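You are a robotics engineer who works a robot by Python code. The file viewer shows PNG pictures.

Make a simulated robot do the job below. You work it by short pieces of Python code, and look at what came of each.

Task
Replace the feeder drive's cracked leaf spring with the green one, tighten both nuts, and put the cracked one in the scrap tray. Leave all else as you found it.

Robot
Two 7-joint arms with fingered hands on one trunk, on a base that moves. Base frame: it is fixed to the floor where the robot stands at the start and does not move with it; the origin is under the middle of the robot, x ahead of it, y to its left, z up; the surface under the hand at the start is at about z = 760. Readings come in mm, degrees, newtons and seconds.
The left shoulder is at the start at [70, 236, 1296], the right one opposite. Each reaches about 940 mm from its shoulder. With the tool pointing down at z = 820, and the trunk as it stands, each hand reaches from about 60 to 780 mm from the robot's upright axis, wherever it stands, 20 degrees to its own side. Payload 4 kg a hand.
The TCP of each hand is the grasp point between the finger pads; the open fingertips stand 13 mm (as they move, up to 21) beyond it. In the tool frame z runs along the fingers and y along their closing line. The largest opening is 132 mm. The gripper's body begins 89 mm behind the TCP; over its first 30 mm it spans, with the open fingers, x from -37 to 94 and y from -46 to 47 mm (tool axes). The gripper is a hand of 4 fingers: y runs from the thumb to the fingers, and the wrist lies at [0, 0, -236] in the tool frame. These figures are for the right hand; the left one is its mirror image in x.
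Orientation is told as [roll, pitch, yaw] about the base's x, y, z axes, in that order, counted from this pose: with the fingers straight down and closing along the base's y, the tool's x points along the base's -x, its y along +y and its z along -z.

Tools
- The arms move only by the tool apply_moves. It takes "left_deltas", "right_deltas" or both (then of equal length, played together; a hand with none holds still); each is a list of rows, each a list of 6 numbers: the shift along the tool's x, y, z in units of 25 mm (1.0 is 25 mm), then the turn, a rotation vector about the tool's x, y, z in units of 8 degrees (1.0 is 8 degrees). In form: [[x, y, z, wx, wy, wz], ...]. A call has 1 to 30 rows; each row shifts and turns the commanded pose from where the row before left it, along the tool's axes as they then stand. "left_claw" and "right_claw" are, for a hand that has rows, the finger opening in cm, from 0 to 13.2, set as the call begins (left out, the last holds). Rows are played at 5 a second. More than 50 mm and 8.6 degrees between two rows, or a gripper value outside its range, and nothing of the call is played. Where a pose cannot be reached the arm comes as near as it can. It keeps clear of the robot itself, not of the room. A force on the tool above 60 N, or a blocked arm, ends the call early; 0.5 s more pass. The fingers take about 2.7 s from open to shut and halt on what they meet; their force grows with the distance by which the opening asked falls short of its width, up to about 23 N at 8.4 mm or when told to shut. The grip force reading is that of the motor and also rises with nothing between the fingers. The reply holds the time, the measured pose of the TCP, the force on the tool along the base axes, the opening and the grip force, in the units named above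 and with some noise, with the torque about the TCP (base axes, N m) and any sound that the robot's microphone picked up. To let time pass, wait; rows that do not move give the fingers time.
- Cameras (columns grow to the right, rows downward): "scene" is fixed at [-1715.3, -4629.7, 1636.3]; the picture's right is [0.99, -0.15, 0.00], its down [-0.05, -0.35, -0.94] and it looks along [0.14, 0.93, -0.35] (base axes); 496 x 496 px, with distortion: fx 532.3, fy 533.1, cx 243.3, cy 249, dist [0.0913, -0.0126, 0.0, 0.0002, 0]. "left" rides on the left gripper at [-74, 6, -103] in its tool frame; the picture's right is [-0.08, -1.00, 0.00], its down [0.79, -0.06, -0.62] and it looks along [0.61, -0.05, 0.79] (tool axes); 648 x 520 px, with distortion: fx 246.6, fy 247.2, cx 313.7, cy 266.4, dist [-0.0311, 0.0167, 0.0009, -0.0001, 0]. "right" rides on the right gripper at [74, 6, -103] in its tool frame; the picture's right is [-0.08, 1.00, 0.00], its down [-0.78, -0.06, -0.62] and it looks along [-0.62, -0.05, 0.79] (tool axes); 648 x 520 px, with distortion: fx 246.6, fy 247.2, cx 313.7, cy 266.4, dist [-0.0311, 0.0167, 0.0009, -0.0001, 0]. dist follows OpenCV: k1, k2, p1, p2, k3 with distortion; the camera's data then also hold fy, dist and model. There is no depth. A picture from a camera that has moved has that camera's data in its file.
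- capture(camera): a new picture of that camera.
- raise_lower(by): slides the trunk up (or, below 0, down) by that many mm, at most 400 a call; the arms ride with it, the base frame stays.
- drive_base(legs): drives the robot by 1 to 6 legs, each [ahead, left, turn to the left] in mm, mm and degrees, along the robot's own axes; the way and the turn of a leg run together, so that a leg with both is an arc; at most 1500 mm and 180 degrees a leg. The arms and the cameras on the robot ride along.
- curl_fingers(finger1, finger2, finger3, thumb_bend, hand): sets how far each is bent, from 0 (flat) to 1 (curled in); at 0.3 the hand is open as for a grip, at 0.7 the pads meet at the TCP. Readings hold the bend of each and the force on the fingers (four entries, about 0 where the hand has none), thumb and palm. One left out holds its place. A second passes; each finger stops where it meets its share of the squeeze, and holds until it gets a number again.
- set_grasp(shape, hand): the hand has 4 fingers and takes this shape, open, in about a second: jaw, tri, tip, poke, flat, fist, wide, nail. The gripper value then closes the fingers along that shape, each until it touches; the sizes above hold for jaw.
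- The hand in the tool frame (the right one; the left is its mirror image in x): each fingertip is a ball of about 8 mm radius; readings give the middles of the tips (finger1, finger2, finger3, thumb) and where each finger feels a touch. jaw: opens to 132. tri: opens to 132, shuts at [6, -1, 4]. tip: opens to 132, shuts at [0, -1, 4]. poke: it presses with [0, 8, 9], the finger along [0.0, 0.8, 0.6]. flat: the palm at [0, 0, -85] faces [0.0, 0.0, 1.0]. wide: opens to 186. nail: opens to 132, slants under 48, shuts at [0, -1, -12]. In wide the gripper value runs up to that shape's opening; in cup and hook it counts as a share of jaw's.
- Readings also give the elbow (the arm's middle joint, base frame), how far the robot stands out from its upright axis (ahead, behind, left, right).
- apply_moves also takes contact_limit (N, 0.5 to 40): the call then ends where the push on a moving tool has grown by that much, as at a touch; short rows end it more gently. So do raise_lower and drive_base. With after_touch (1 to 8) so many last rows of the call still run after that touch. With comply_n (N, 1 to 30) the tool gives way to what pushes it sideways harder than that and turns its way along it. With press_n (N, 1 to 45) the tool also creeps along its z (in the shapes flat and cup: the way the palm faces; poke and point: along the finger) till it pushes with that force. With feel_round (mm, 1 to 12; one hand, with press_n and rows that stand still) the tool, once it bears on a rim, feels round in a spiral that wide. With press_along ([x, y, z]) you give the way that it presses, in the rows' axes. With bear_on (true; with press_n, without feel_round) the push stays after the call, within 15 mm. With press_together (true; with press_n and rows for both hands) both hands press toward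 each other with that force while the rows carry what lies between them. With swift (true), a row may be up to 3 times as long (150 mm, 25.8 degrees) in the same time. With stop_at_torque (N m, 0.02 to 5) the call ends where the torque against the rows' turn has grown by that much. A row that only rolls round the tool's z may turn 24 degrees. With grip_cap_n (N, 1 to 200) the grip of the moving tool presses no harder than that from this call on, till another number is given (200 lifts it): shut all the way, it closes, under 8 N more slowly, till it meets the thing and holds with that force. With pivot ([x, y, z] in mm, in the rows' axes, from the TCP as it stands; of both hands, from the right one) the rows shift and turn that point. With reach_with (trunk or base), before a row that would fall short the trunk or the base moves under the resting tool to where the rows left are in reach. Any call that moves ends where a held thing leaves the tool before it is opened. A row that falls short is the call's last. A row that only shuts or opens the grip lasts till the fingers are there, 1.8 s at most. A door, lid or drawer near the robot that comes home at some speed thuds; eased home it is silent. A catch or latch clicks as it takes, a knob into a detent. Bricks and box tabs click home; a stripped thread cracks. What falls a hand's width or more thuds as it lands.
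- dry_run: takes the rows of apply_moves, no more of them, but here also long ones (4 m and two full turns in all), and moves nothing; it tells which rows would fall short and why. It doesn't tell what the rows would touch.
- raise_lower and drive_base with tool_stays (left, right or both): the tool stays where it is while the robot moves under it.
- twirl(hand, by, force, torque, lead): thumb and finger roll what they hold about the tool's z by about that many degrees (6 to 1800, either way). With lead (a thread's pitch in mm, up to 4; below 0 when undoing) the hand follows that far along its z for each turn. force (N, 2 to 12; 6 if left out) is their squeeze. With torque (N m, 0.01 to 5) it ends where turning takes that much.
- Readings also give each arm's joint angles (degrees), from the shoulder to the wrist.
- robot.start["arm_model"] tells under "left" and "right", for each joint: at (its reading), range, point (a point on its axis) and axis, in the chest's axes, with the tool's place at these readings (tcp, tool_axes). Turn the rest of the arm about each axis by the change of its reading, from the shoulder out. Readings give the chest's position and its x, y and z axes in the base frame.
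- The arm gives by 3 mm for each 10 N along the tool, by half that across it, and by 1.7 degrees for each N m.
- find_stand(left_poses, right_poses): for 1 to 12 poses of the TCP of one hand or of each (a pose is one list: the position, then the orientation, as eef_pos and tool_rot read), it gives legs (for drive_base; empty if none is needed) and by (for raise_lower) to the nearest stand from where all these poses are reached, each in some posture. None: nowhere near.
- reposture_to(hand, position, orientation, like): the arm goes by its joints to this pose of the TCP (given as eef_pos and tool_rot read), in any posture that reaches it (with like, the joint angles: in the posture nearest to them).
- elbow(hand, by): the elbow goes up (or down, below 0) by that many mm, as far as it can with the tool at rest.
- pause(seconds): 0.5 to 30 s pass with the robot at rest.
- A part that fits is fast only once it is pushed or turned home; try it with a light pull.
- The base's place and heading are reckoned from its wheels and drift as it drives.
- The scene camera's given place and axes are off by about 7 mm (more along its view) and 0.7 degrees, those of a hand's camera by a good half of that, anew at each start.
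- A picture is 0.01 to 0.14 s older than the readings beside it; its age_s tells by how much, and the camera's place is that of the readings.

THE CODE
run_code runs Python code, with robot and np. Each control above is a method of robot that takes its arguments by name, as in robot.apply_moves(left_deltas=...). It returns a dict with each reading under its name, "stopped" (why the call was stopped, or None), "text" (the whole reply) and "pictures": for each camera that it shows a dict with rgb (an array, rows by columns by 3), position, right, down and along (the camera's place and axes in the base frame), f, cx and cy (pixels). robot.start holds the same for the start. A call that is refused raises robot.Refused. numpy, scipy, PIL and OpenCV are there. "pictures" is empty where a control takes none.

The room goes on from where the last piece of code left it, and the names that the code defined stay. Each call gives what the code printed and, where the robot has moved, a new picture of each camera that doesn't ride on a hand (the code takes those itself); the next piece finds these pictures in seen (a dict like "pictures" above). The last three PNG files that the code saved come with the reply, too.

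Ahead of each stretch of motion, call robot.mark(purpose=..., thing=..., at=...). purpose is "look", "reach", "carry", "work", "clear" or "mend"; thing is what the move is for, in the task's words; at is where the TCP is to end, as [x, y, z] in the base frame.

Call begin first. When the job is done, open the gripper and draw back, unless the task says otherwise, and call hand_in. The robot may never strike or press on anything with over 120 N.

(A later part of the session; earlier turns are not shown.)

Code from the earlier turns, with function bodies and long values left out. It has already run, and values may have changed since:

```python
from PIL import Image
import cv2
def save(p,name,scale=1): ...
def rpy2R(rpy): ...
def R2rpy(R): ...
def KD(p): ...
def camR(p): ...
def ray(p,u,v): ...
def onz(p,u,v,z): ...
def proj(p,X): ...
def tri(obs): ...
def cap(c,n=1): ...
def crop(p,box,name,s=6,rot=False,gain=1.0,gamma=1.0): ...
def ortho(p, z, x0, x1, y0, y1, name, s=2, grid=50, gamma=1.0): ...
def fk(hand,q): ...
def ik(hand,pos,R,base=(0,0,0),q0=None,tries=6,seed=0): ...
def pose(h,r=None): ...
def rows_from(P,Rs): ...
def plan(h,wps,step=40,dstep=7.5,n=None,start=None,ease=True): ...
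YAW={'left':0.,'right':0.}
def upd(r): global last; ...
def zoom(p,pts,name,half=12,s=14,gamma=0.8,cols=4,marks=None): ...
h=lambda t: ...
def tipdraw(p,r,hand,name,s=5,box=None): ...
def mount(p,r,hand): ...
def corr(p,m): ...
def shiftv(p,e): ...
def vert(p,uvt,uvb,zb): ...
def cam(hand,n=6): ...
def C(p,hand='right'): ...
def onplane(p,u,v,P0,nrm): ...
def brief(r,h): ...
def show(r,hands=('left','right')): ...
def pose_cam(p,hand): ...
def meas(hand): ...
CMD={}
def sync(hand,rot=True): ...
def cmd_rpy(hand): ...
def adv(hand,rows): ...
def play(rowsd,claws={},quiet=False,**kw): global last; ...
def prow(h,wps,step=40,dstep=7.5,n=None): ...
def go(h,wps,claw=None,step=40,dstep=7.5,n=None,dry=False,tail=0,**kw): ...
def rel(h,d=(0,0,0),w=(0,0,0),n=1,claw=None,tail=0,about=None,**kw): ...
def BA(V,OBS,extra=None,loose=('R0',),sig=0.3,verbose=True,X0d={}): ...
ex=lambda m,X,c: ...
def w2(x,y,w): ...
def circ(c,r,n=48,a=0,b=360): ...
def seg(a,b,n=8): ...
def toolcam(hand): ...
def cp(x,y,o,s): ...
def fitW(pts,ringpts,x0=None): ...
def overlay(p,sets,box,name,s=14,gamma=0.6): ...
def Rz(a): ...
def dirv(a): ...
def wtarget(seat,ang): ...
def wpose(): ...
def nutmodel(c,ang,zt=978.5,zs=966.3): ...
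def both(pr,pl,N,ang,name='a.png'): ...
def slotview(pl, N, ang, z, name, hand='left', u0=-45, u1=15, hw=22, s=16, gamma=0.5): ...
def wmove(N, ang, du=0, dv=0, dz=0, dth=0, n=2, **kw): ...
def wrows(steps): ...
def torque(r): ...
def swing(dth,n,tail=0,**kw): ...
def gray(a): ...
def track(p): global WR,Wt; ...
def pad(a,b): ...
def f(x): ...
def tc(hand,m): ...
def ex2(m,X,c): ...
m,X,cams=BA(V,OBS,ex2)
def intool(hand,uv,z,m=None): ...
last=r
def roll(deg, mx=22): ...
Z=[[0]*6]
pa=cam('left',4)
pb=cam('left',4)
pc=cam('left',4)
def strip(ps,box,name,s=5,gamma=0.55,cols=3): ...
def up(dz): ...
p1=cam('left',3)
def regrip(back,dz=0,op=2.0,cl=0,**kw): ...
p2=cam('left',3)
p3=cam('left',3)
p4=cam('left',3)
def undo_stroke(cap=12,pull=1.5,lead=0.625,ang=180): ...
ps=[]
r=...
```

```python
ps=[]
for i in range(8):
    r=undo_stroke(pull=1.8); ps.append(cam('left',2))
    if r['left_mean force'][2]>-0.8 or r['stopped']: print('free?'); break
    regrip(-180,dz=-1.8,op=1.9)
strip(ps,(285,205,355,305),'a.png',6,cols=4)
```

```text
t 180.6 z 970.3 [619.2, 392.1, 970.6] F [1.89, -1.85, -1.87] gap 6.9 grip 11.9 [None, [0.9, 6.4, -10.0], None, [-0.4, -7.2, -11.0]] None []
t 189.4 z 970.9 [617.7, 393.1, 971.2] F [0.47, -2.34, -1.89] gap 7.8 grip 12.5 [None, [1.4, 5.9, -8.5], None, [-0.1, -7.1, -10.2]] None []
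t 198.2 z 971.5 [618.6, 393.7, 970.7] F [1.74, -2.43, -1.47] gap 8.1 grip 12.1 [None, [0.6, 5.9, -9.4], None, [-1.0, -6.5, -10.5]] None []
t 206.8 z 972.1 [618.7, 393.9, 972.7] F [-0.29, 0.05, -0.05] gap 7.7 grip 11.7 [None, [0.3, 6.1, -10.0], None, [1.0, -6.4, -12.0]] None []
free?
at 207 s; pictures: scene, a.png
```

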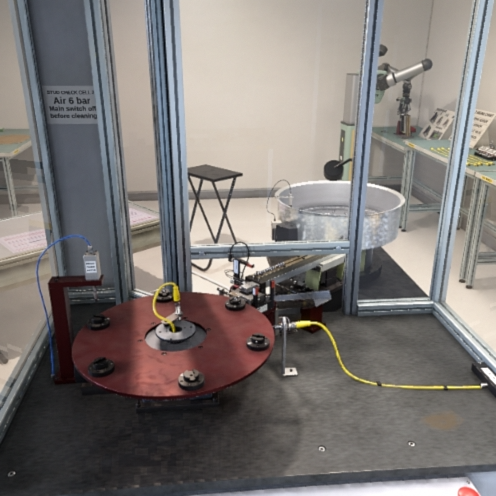

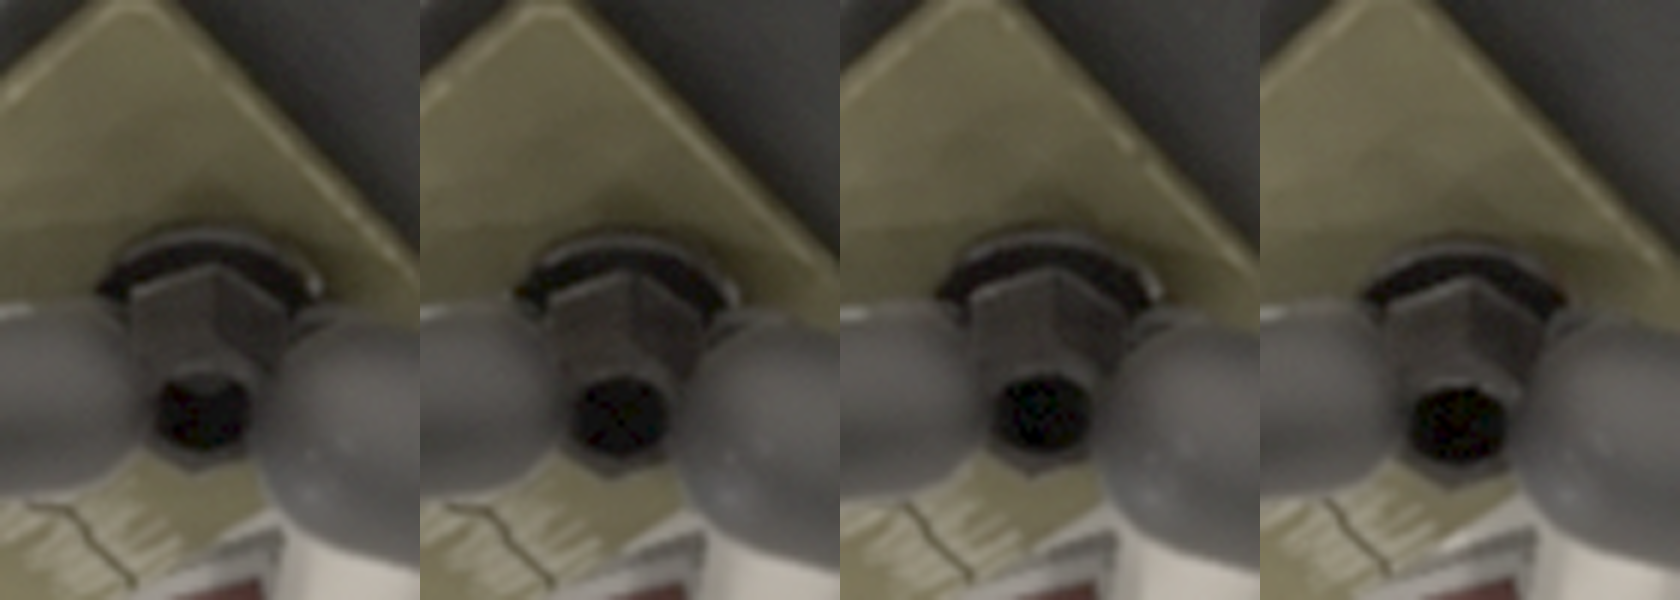

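```python
robot.mark(purpose='carry',thing='far nut',at=[480,480,759])
r=rel('left',(0,0,9),n=3,contact_limit=3)
pa=cam('left',3)
if not r['stopped']:
    w=[([605,400,995],[0,0,126]),([505,455,975],[0,0,105]),([482,478,880],[0,0,92]),([480,480,768],[0,0,90])]
    go('left',w,dry=True)
    r=go('left',w,step=38); brief(r,'left')
pb=cam('left',3); save(pb,'b.png',2)
strip([pa,pb],(275,195,365,305),'a.png',6,cols=4)
```

```text
t 207.8 stopped: None
  left [619.1, 393.1, 982.9] [-0.1, -0.4, 130.1] F [0.0, 0.1, -0.6] M [0.0, -0.02, 0.01] gap 7.7 grip 12.0
  cmd left [617.9 393.9 981.1] [  0.   0. 130.]
11 every row is in reach
left fingertips at the last pose, as now bent (base frame): [[403.0, 504.0, 767.0], [469.0, 481.0, 781.0], [399.0, 458.0, 767.0], [494.0, 480.0, 783.0]]
t 210.5 stopped: None
  left [480.8, 482.2, 769.8] [0.4, -0.1, 89.8] F [0.8, -0.4, -0.5] M [0.02, 0.02, -0.01] gap 7.4 grip 12.4
  cmd left [480. 480. 768.] [ 0. -0. 90.]
    bend [0.27, 0.73, 0.23, 0.89]
    finger forces [0.0, 9.9, 0.0, 0.0, 9.9, 0.0]
    fingertips [[-22.8, 76.6, 2.7], [0.1, 10.6, -10.4], [23.3, 81.7, 3.3], [0.0, -14.3, -12.9]]
    touch [None, [-0.5, 6.5, -10.5], None, [0.1, -6.8, -12.2]]
    joint angles [80.5, 57.3, -123.5, 117.4, -54.2, -22.3, -36.1]
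at 210 s; pictures: scene, b.png, a.png
```

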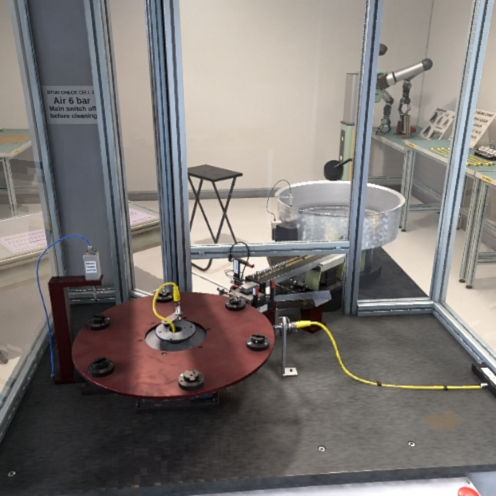

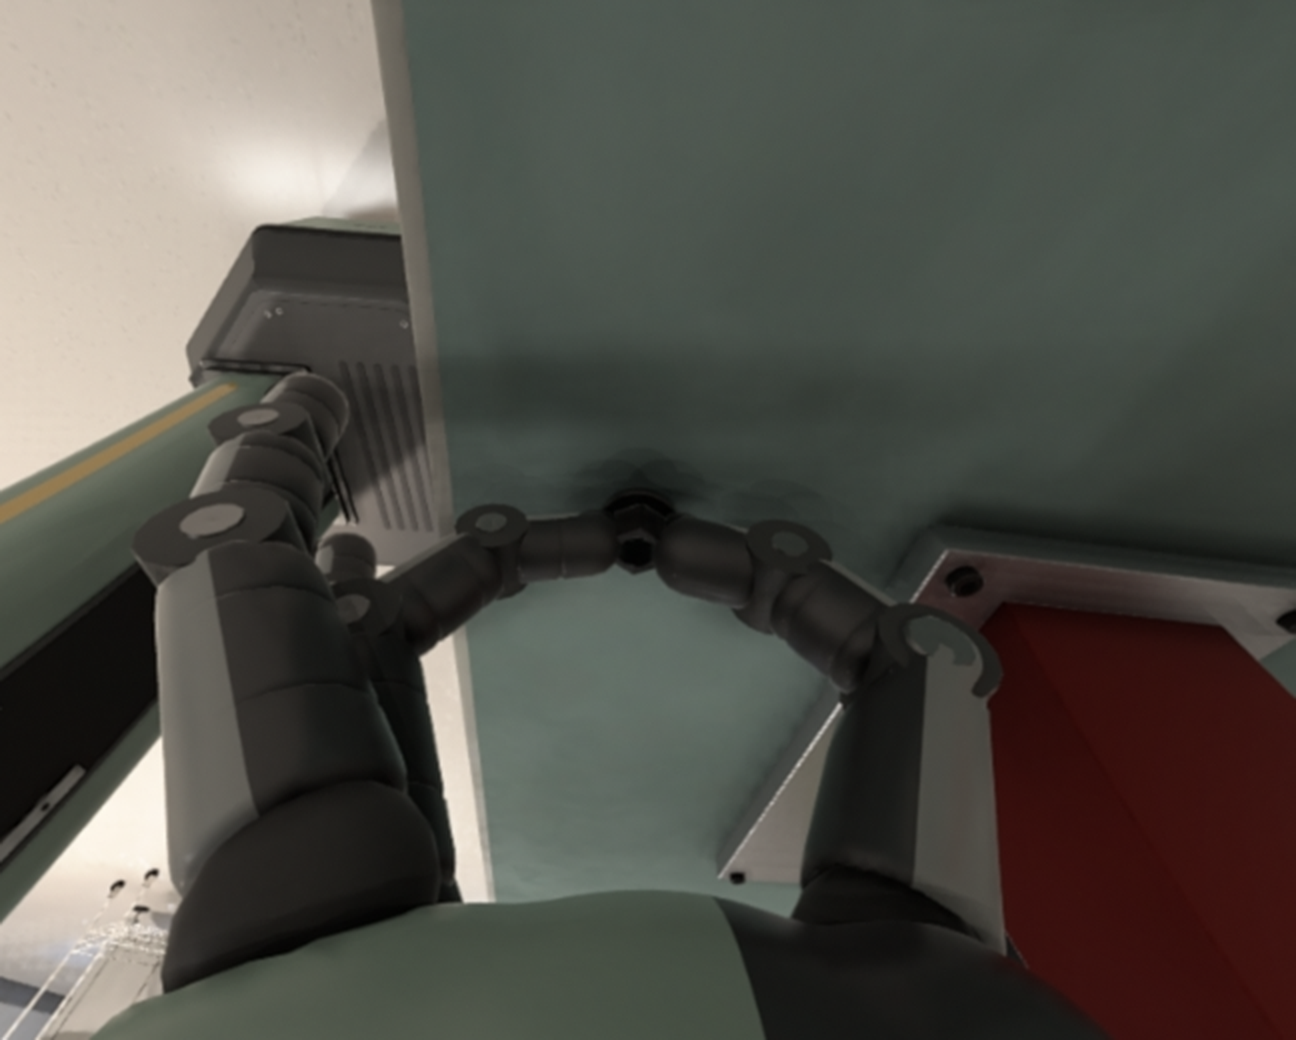

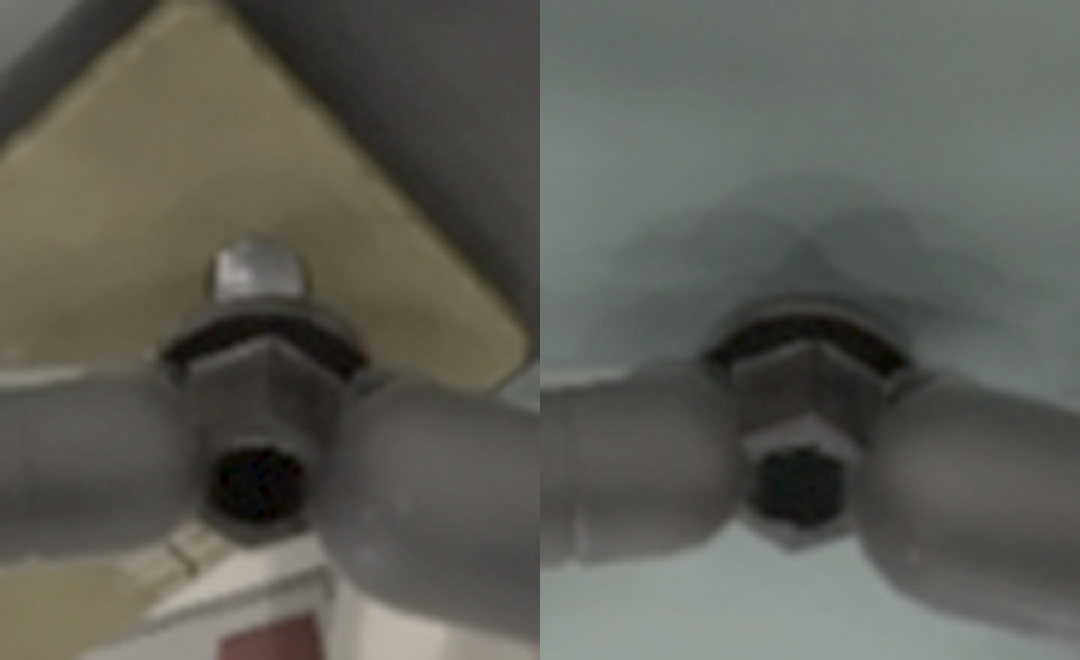

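```python
REFSTUD=pa
r=rel('left',(0,0,-13),n=7,contact_limit=2); brief(r,'left')
print(meas('left')[0])
r=play({'left':Z},{'left':2.2}); 
PARKB=(meas('left')[0],cam('left',4))
robot.mark(purpose='clear',thing='far nut',at=[480,480,790])
r=rel('left',(0,0,25),n=2,quiet=True)
pb=cam('left',3)
robot.mark(purpose='reach',thing='near nut',at=[614.4,313.6,964.3])
w=[([490,450,900],[0,0,93]),([530,385,985],[0,0,100]),([600,325,1000],[0,0,106]),([614.4,313.6,982],[0,0,107.7])]
r=go('left',w,step=38)
pc=cam('left',6)
strip([PARKB[1],pb,pc],(275,195,365,305),'a.png',6,cols=4)
print(meas('left')[0])
```

```text
t 212.4 stopped: stopped in row 7 (left hand): the force on the tool changed by as much as was asked; the commanded pose now lies on the row's line, as far along as the tool got
  left [480.2, 480.7, 760.2] [0.3, 0.0, 89.8] F [-0.6, -0.4, 1.1] M [0.03, 0.0, -0.01] gap 7.7 grip 12.2
  cmd left [479.4 481.8 760.1] [ 0. -0. 90.]
    bend [0.27, 0.73, 0.23, 0.89]
    finger forces [0.0, 10.8, 0.0, 0.1, 10.8, 0.0]
    fingertips [[-22.8, 76.6, 2.7], [0.1, 10.6, -10.4], [23.3, 81.7, 3.3], [0.0, -14.3, -12.9]]
    touch [None, [0.6, 5.9, -10.3], None, [-0.3, -7.7, -12.2]]
    joint angles [79.1, 56.8, -123.6, 116.2, -52.6, -23.0, -37.0]
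[479.44561184 481.80218707 760.09903139]
t 214.0 stopped: None
  left [480.2, 480.8, 760.0] [0.2, 0.0, 89.8] F [-0.3, -0.9, -0.7] M [-0.01, 0.06, 0.03] gap 22.9 grip 0.1
  > left_mean force: [0.12, -0.08, 0.41]
  > right_mean force: [0.03, 0.16, -0.65]
  cmd left [479.4 481.8 760.1] [ 0. -0. 90.]
t 217.6 stopped: None
  left [616.1, 312.2, 982.0] [-0.2, -0.3, 107.7] F [0.1, 0.2, -0.5] M [0.01, 0.04, 0.0] gap 22.9 grip 0.0
  cmd left [614.4 313.6 982. ] [  0.    0.  107.7]
[615.89644126 311.99022429 980.93402242]
at 218 s; pictures: scene, a.png
```

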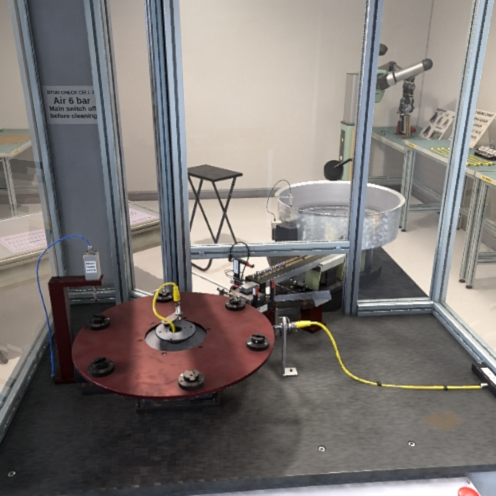

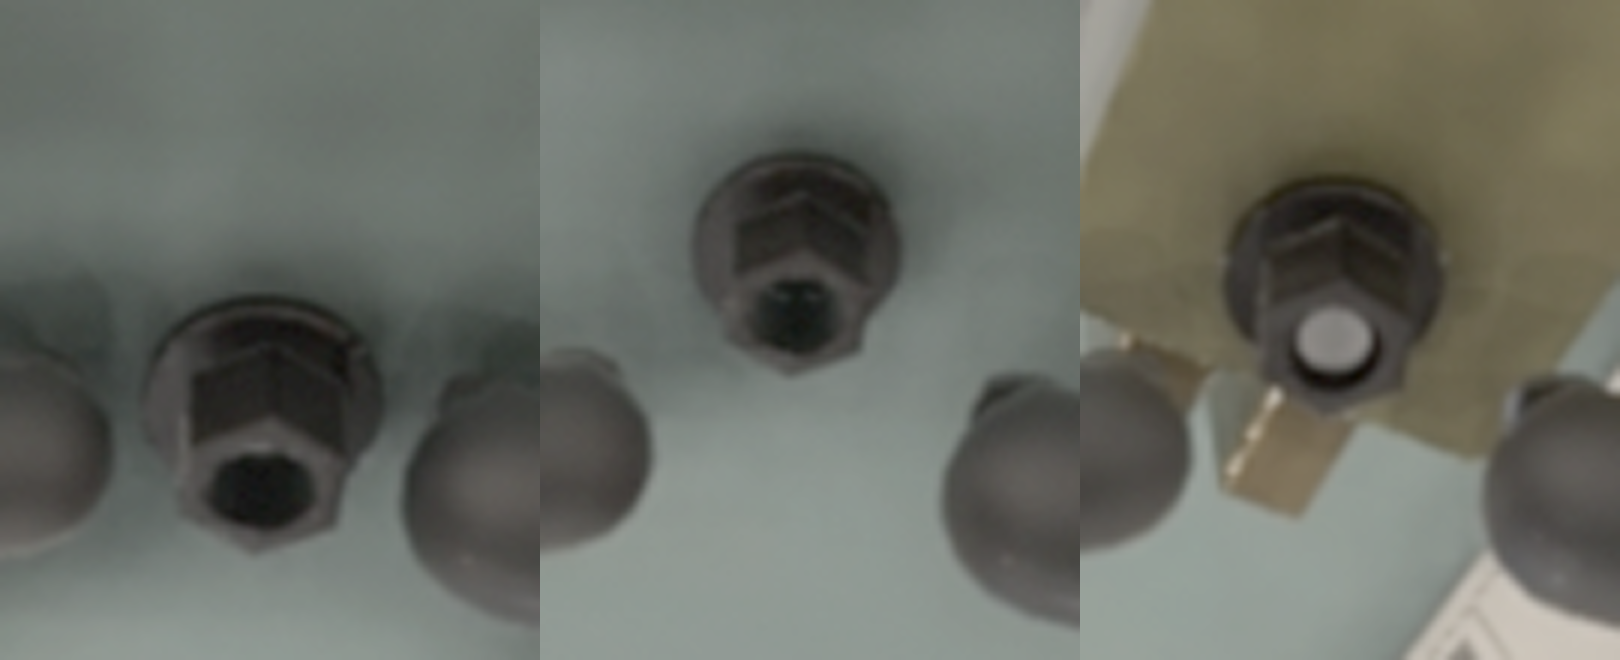

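```python
q=intool('left',cp(254,338,(275,195),6),981.5-975.5); print(q)
d=CMD['left'][1]@np.array([q[0]-0.2,q[1]-0.1,0]); print(d)
r=rel('left',d+[0,0,-11],n=2,claw=1.9,quiet=True)
r=rel('left',(0,0,-5.6),n=3,contact_limit=3)
pa=cam('left',4)
robot.mark(purpose='work',thing='near nut',at=[614.4,313.6,972])
r=play({'left':Z},{'left':0},grip_cap_n=200); brief(r,'left')
pb=cam('left',3)
strip([pa,pb],(275,215,365,305),'a.png',7,cols=4)
```

```text
[-1.35334508  0.27272457  6.        ]
[-6.36816308e-01  1.42729804e+00 -6.55811301e-17]
t 219.5 stopped: None
  left [614.1, 313.9, 964.0] [-0.3, -0.3, 107.6] F [-0.8, 0.3, 0.2] M [0.01, 0.0, 0.03] gap 18.7 grip 0.1
  cmd left [613.8 315.  965.4] [  0.    0.  107.7]
t 220.8 stopped: None
  left [614.0, 313.8, 964.3] [-0.3, -0.3, 107.6] F [-0.4, -0.9, 0.9] M [0.03, -0.05, 0.01] gap 11.9 grip 22.7
  > left_mean force: [0.01, 0.17, 0.72]
  > right_mean force: [-0.07, 0.03, -0.73]
  cmd left [613.8 315.  965.4] [  0.    0.  107.7]
    bend [0.14, 0.71, 0.15, 0.55]
    finger forces [0.0, 19.6, 0.0, 0.1, 19.4, 0.0]
    fingertips [[-23.0, 90.0, -1.9], [-0.3, 15.0, -9.8], [23.2, 90.1, -1.9], [-0.1, -17.1, -12.0]]
    touch [None, [-1.0, 10.0, -2.7], None, [-0.2, -11.2, -3.6]]
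    joint angles [107.6, 27.3, -116.5, 109.4, -68.0, 8.3, 7.6]
at 221 s; pictures: scene, a.png
```

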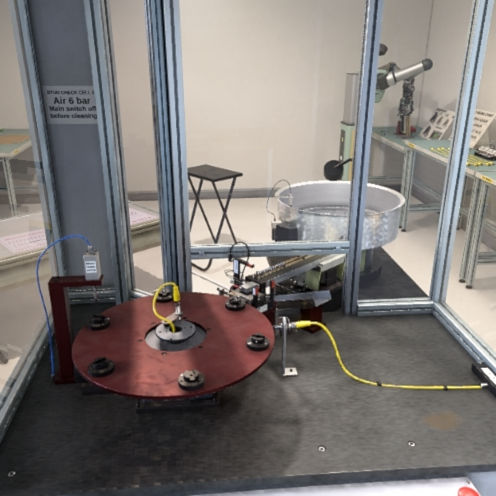

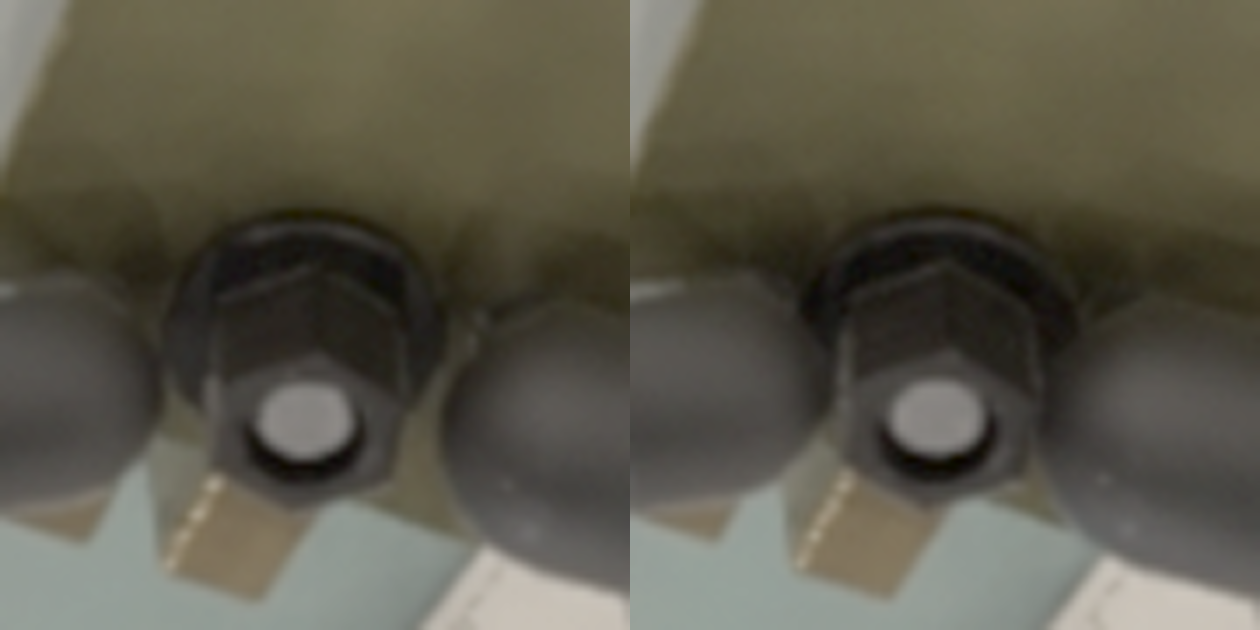

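```python
r=play({'left':up(0.3)+roll(140)}); brief(r,'left')
ps=[cam('left',2)]
regrip(-180,dz=1.3,op=1.9); ps.append(cam('left',2))
for i in range(2):
    play({'left':Z},{'left':0},quiet=True,grip_cap_n=12)
    r=play({'left':up(0.3)+roll(180)},quiet=True); print(r['left_contact_force'],r['left_finger_gap'],r.get('left_touch'),r['stopped'])
    ps.append(cam('left',2))
    regrip(-180,dz=0.325,op=1.9); ps.append(cam('left',2))
strip(ps,(285,225,355,305),'a.png',7,cols=3)
```

```text
t 223.1 stopped: None
  left [615.8, 313.0, 964.2] [-0.5, 0.4, -112.3] F [0.4, 2.1, -1.3] M [-0.02, 0.05, 0.01] gap 11.3 grip 22.8
  cmd left [613.8 315.  965.7] [  0.    0.  247.7]
    bend [0.26, 0.71, 0.25, 0.56]
    finger forces [0.0, 19.4, 0.0, 0.0, 20.1, 0.1]
    fingertips [[-23.1, 78.0, 3.4], [-0.3, 15.0, -9.8], [22.8, 78.9, 4.6], [-0.1, -17.1, -12.0]]
    touch [None, [-0.8, 10.4, -2.4], None, [-0.5, -10.8, -4.1]]
    joint angles [105.3, 28.0, -112.9, 108.4, -71.5, 8.0, 146.5]
[-0.7, 1.6, 0.5] 7.7 [None, [0.9, 5.2, -9.5], None, [0.9, -7.2, -12.3]] None
[2.0, 1.8, 0.1] 7.9 [None, [1.3, 6.5, -8.4], None, [-0.5, -7.2, -12.9]] None
at 243 s; pictures: scene, a.png
```

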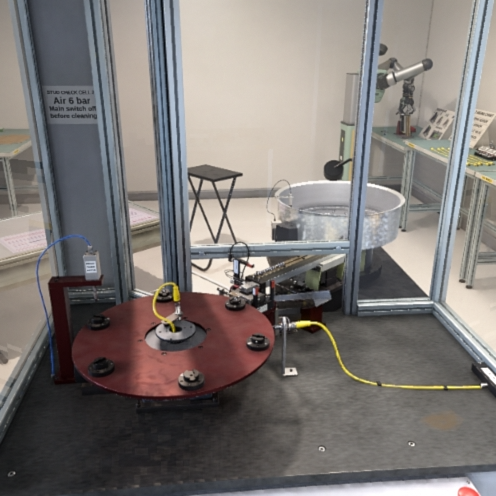

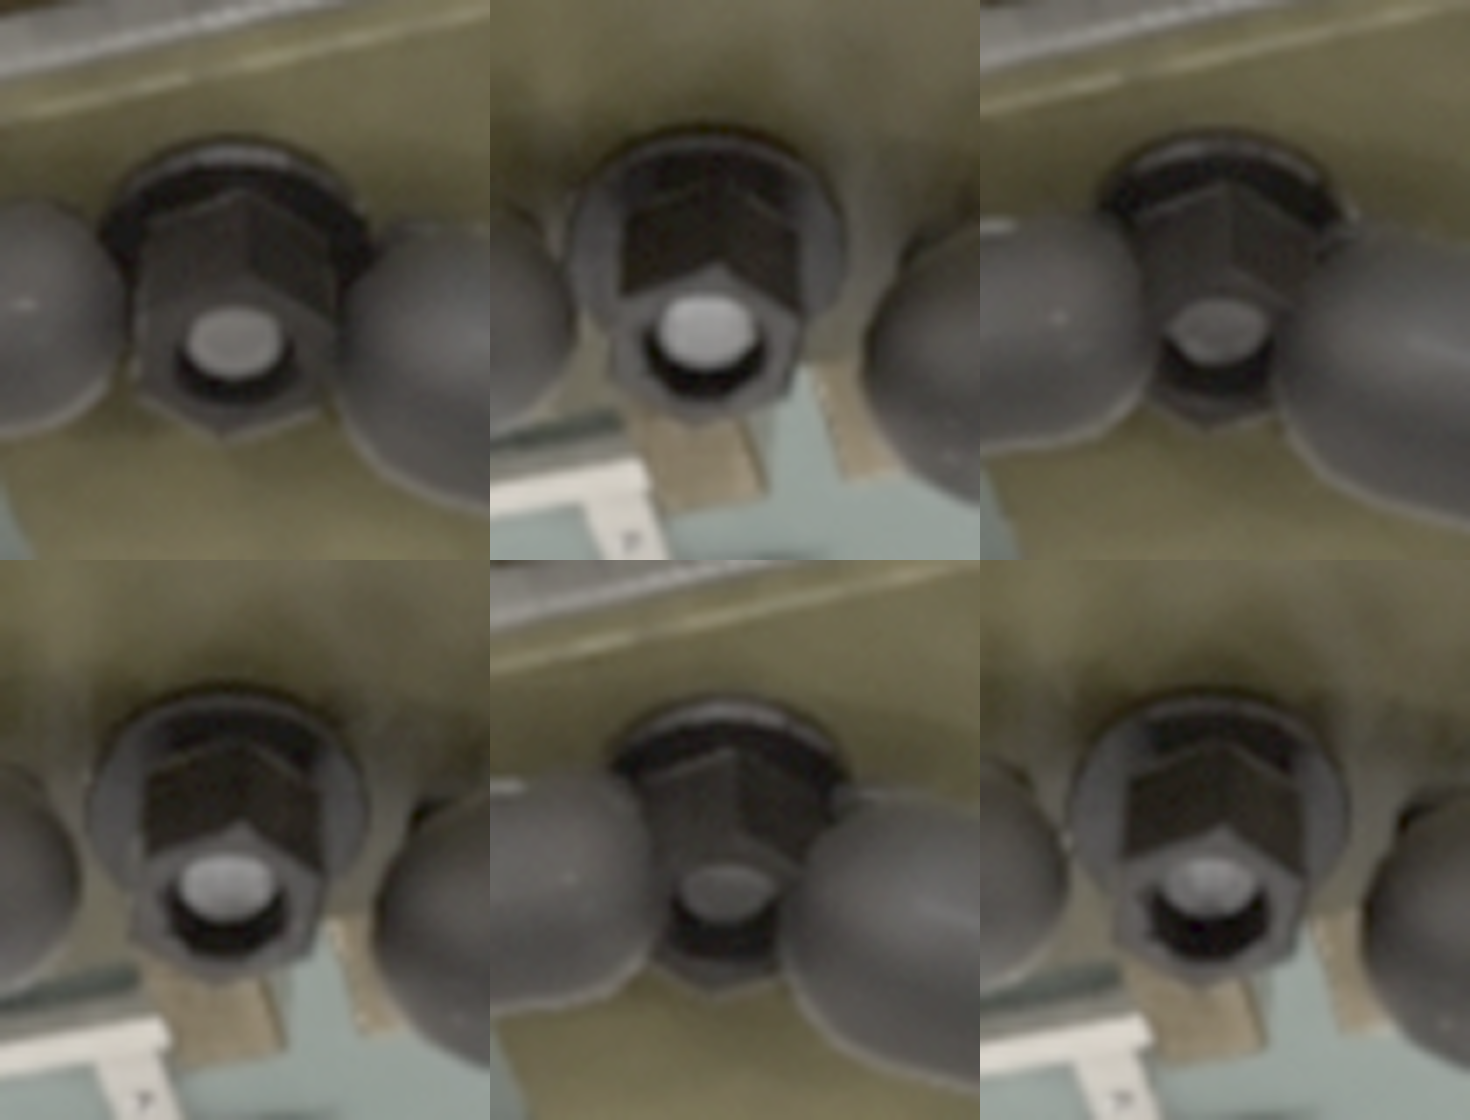

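```python
ps=[]
for i in range(4):
    play({'left':Z},{'left':0},quiet=True,grip_cap_n=12)
    r=play({'left':up(0.3)+roll(180)},quiet=True); print(r['left_contact_force'],r['left_finger_gap'],r.get('left_touch'),r['stopped'])
    if r['stopped']: break
    regrip(-180,dz=0.325,op=1.9)
for i in range(5):
    r=undo_stroke(pull=1.8); ps.append(cam('left',2))
    if r['left_mean force'][2]>-0.7 or r['stopped']: print('free?'); break
    regrip(-180,dz=-1.8,op=1.9)
strip(ps,(285,205,355,305),'a.png',6,cols=4)
```

```text
[2.3, 1.2, 1.5] 8.1 [None, [1.0, 6.0, -8.3], None, [-0.2, -6.5, -11.9]] None
[0.5, 1.8, 1.2] 8.4 [None, [0.4, 6.1, -8.8], None, [0.5, -6.6, -12.8]] None
[-0.5, 0.0, 2.3] 9.0 [None, [1.3, 5.5, -9.3], None, [-0.1, -6.9, -12.0]] None
[0.3, 1.6, 0.9] 9.0 [None, [1.0, 7.1, -8.3], None, [-2.0, -7.3, -13.4]] None
t 281.2 z 971.3 [614.8, 314.6, 971.4] F [2.55, 0.94, -2.02] gap 7.8 grip 11.7 [None, [1.5, 6.7, -8.3], None, [-1.1, -7.3, -11.9]] None []
t 290.5 z 971.9 [614.7, 315.1, 971.3] F [3.0, 0.83, -2.01] gap 8.4 grip 12.3 [None, [1.1, 6.0, -8.3], None, [-1.1, -6.5, -13.6]] None []
t 299.9 z 972.6 [615.3, 314.1, 971.7] F [1.14, -1.14, -0.03] gap 7.6 grip 11.7 [None, [1.7, 6.8, -10.0], None, [-0.7, -7.1, -12.1]] None []
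free?
at 300 s; pictures: scene, a.png
```

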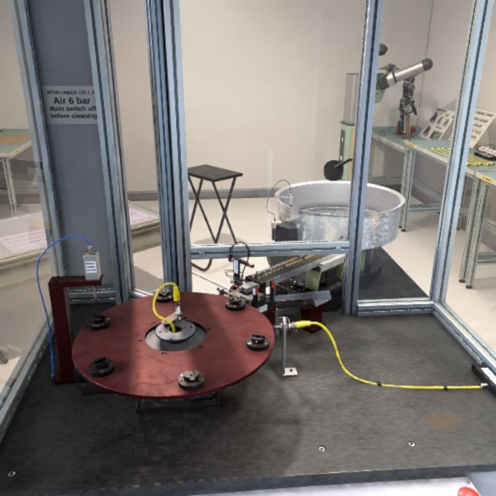

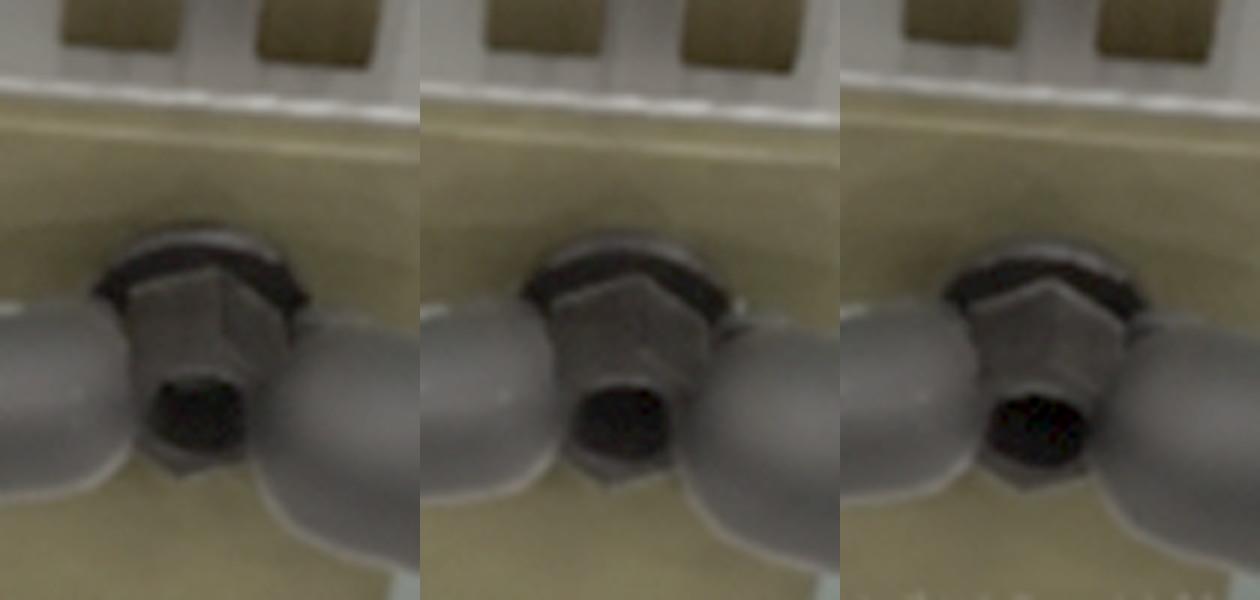

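```python
show(last); brief(last,'left'); print(CMD['left'][0],cmd_rpy('left'),YAW)
print(R2rpy(meas('left')[1]))
print(last['text'][-400:])
pR34=cam('right',4); track(pR34); save(pR34,'a.png',2)
```

```text
t 299.9 stopped: None
  left [615.3, 314.1, 971.7] [0.1, 0.3, -92.7] F [0.1, -0.1, -0.5] M [0.0, -0.01, 0.02] gap 7.6 grip 11.7
  right [469.7, 79.4, 1008.8] [0.4, -0.3, 48.1] F [0.8, -0.1, 0.3] M [0.01, -0.01, -0.02] gap 0.2 grip 22.7
  > left_mean force: [1.14, -1.14, -0.03]
  > right_mean force: [0.18, 0.01, 0.11]
    bend [0.27, 0.73, 0.26, 0.89]
    finger forces [0.0, 10.3, 0.0, 0.0, 9.9, 0.1]
    fingertips [[-23.7, 78.1, 4.3], [-0.1, 11.8, -11.4], [23.0, 77.9, 4.0], [-0.8, -13.7, -13.0]]
    touch [None, [1.7, 6.8, -10.0], None, [-0.7, -7.1, -12.1]]
    joint angles [105.0, 28.9, -111.3, 109.1, -72.7, 7.5, 166.1]
[614.48152419 313.6949378  972.55171752] [-2.08430590e-01  1.69421099e-01  2.67384798e+02] {'left': np.float64(267.38479757828617), 'right': np.float64(48.000000000000014)}
[  0.14375372   0.24456743 -92.73185195]
 angles: [116.8, 27.8, -112.4, 139.0, -65.9, 8.4, 60.4]
right_elbow: [491.1, -183.5, 1429.9]
left joints allow a turn about the tool's z of: [350.0, -10.0]
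trunk travel left (down, up): [-776.0, 164.0]
robot x, y, heading: [126.2, 189.0, 0.2]
stands out: [578.0, 288.0, 451.0, 448.0]
chest position: [131.4, 187.3, 1294.9]
chest axes: [[1.0, 0.0031, -0.0037], [-0.0031, 1.0, 0.0], [0.0037, 0.0, 1.0]]
track 0.47 [  6.75 -14.5 ] [ 7.69 -3.87] [-114.8   18.9   22. ]
at 303 s; pictures: a.png
```

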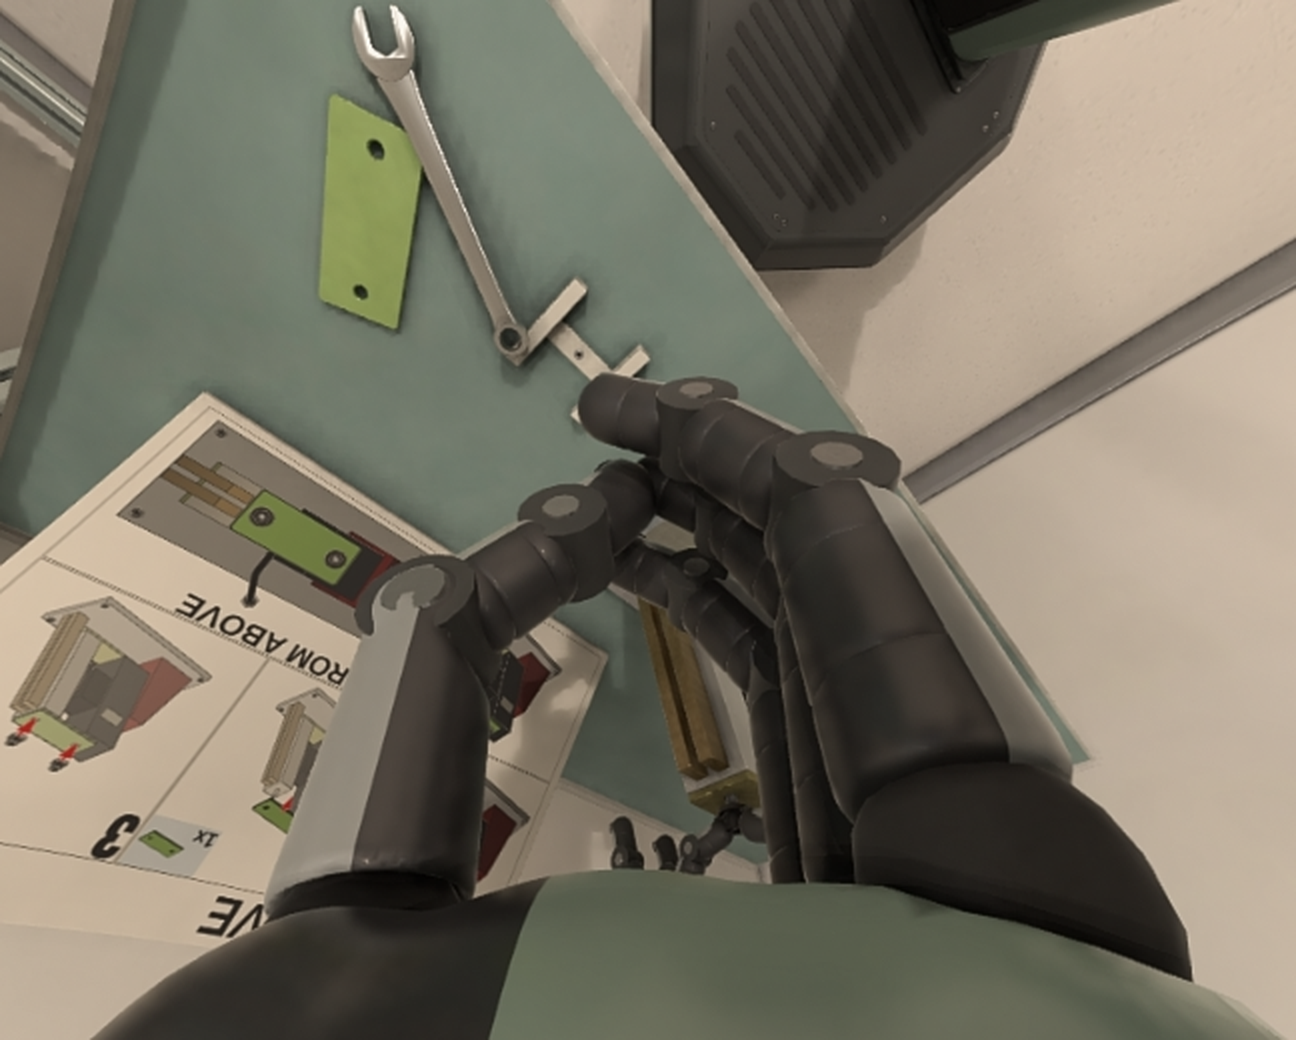

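```python
pR34=cam('right',10); rR34=last
ortho(C(pR34),765,420,630,-130,130,'a.png',5,grid=20)
print(proj(C(pR34),X['g1']),h((376,148)),proj(C(pR34),X['g2']),h((361,291)),proj(C(pR34),X['H']),h((578,354)))
robot.mark(purpose='carry',thing='near nut',at=[478,400,760])
r=rel('left',(0,0,9),n=3,contact_limit=3)
pa=cam('left',3); REFSTUD2=pa
strip([pa],(275,195,365,305),'b.png',6)
```

```text
[[186.94894707  74.03367609]] (187.75, 73.75) [[179.66981708 145.71212082]] (180.25, 145.25) [[288.86194211 177.11413489]] (288.75, 176.75)
t 307.2 stopped: None
  left [614.9, 315.0, 980.8] [0.1, 0.3, -92.7] F [-1.3, -0.6, -0.2] M [0.0, -0.01, 0.02] gap 7.6 grip 12.0
  cmd left [614.5 313.7 981.6] [-2.000e-01  2.000e-01  2.674e+02]
at 308 s; pictures: scene, a.png, b.png
```

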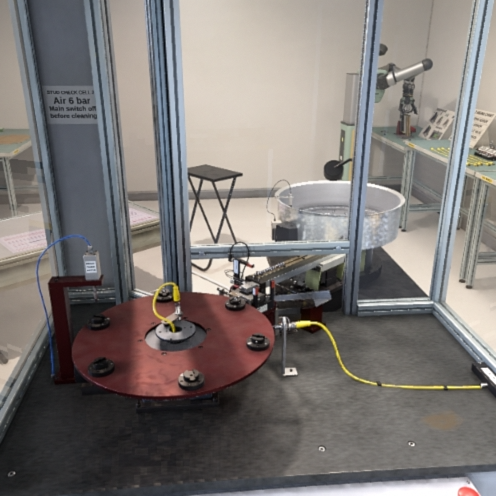

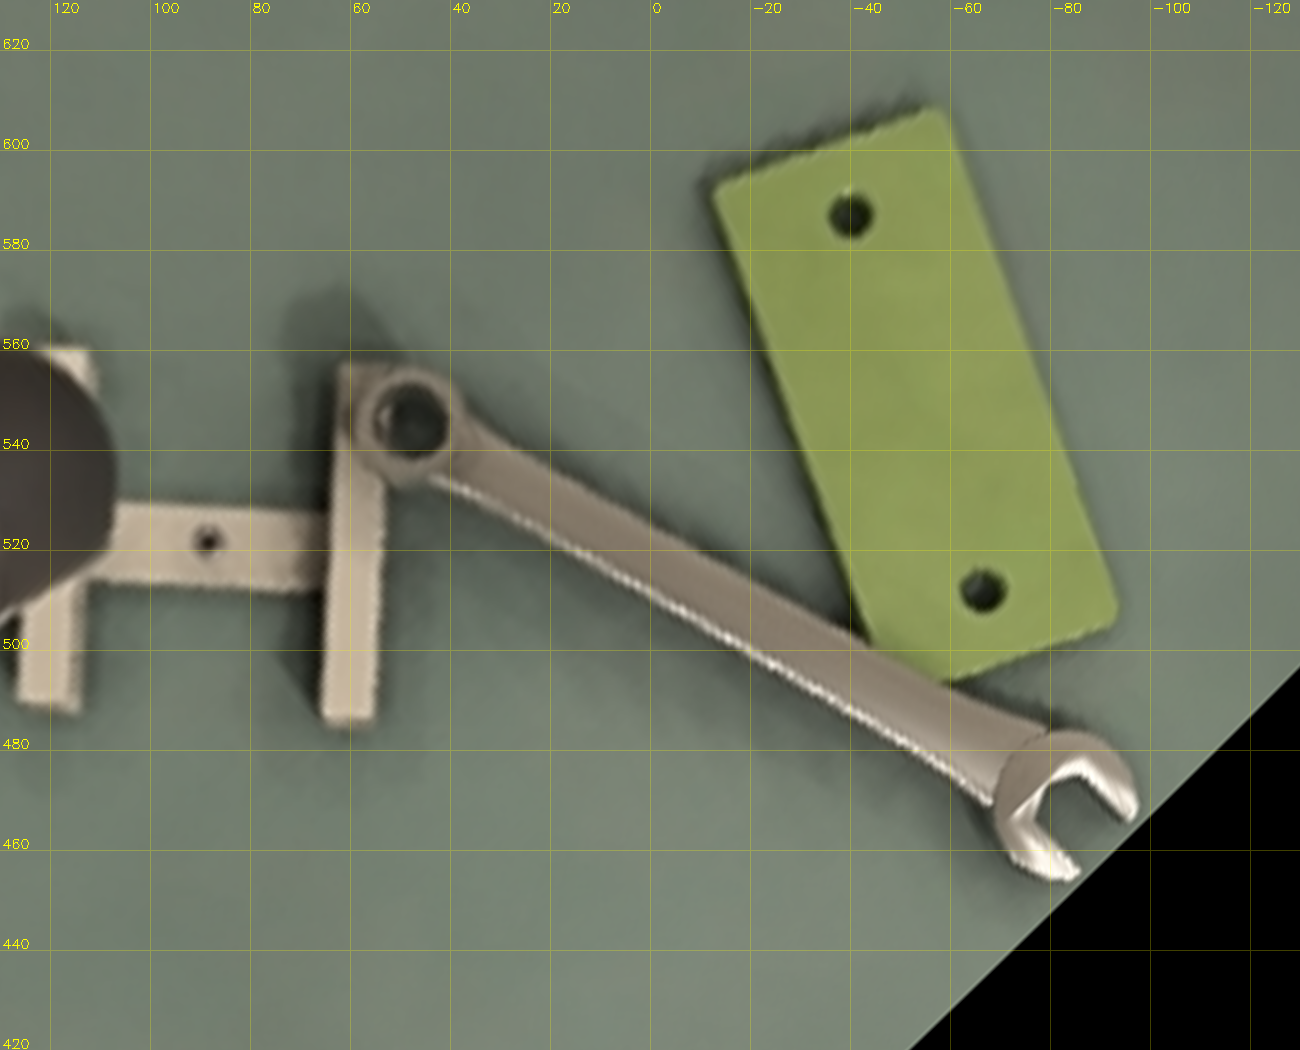

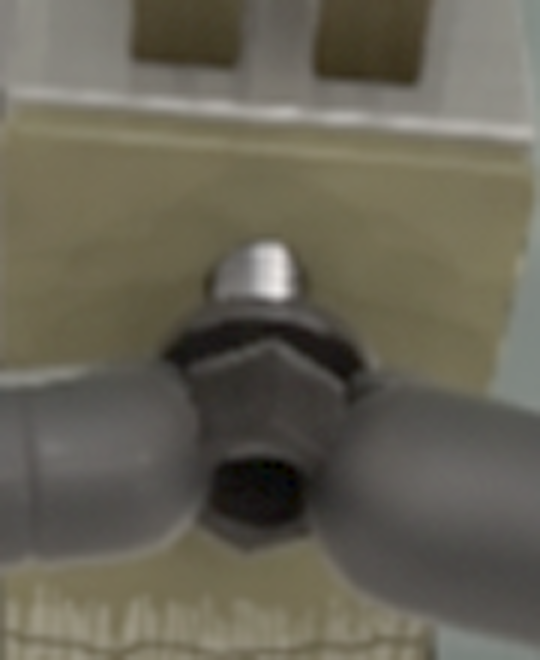

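```python
w=[([590,330,1003],[0,0,235]),([505,385,995],[0,0,150]),([480,405,900],[0,0,100]),([477,410,769],[0,0,90])]
go('left',w,dry=True,dstep=8.2)
r=go('left',w,step=38,dstep=8.2)
r=rel('left',(0,0,-13),n=7,contact_limit=2); brief(r,'left')
print(meas('left')[0])
if r['stopped']:
    r=play({'left':Z},{'left':2.2})
    PARKA=(meas('left')[0],cam('left',4))
    robot.mark(purpose='clear',thing='near nut',at=[477,410,790])
    r=rel('left',(0,0,25),n=2,quiet=True)
pb=cam('left',4); save(pb,'b.png',2)
```

```text
25 every row is in reach
left fingertips at the last pose, as now bent (base frame): [[400.0, 433.0, 765.0], [467.0, 410.0, 780.0], [400.0, 387.0, 765.0], [492.0, 410.0, 782.0]]
t 315.4 stopped: None
  left [480.3, 411.3, 769.5] [-0.4, -0.3, 90.2] F [-0.1, -0.5, 0.2] M [-0.01, 0.0, 0.04] gap 8.1 grip 12.2
  cmd left [477. 410. 769.] [ 0.  0. 90.]
t 317.4 stopped: stopped in row 7 (left hand): the force on the tool changed by as much as was asked; the commanded pose now lies on the row's line, as far along as the tool got
  left [478.6, 410.3, 760.6] [-0.5, 0.0, 89.8] F [-0.1, -0.4, 0.4] M [0.0, 0.01, 0.01] gap 8.5 grip 11.9
  cmd left [478.  411.  760.1] [ 0.  0. 90.]
    bend [0.27, 0.73, 0.26, 0.89]
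    finger forces [0.0, 10.7, 0.1, 0.1, 10.8, 0.0]
    fingertips [[-23.7, 78.1, 4.3], [0.1, 10.8, -10.9], [23.0, 77.9, 4.0], [-0.8, -13.7, -13.0]]
    touch [None, [0.1, 6.2, -10.3], None, [-0.4, -6.7, -12.6]]
    joint angles [79.5, 44.4, -125.0, 117.4, -53.9, -25.6, -23.2]
[477.96641498 410.96848348 760.05956346]
t 319.5 stopped: None
  left [478.4, 410.8, 760.2] [-0.5, 0.0, 89.8] F [0.6, 1.0, -0.2] M [0.01, -0.01, 0.01] gap 23.8 grip 0.2
  > left_mean force: [0.2, 0.01, 0.6]
  > right_mean force: [-0.02, 0.04, 0.01]
  cmd left [478.  411.  760.1] [ 0.  0. 90.]
at 322 s; pictures: scene, b.png
```

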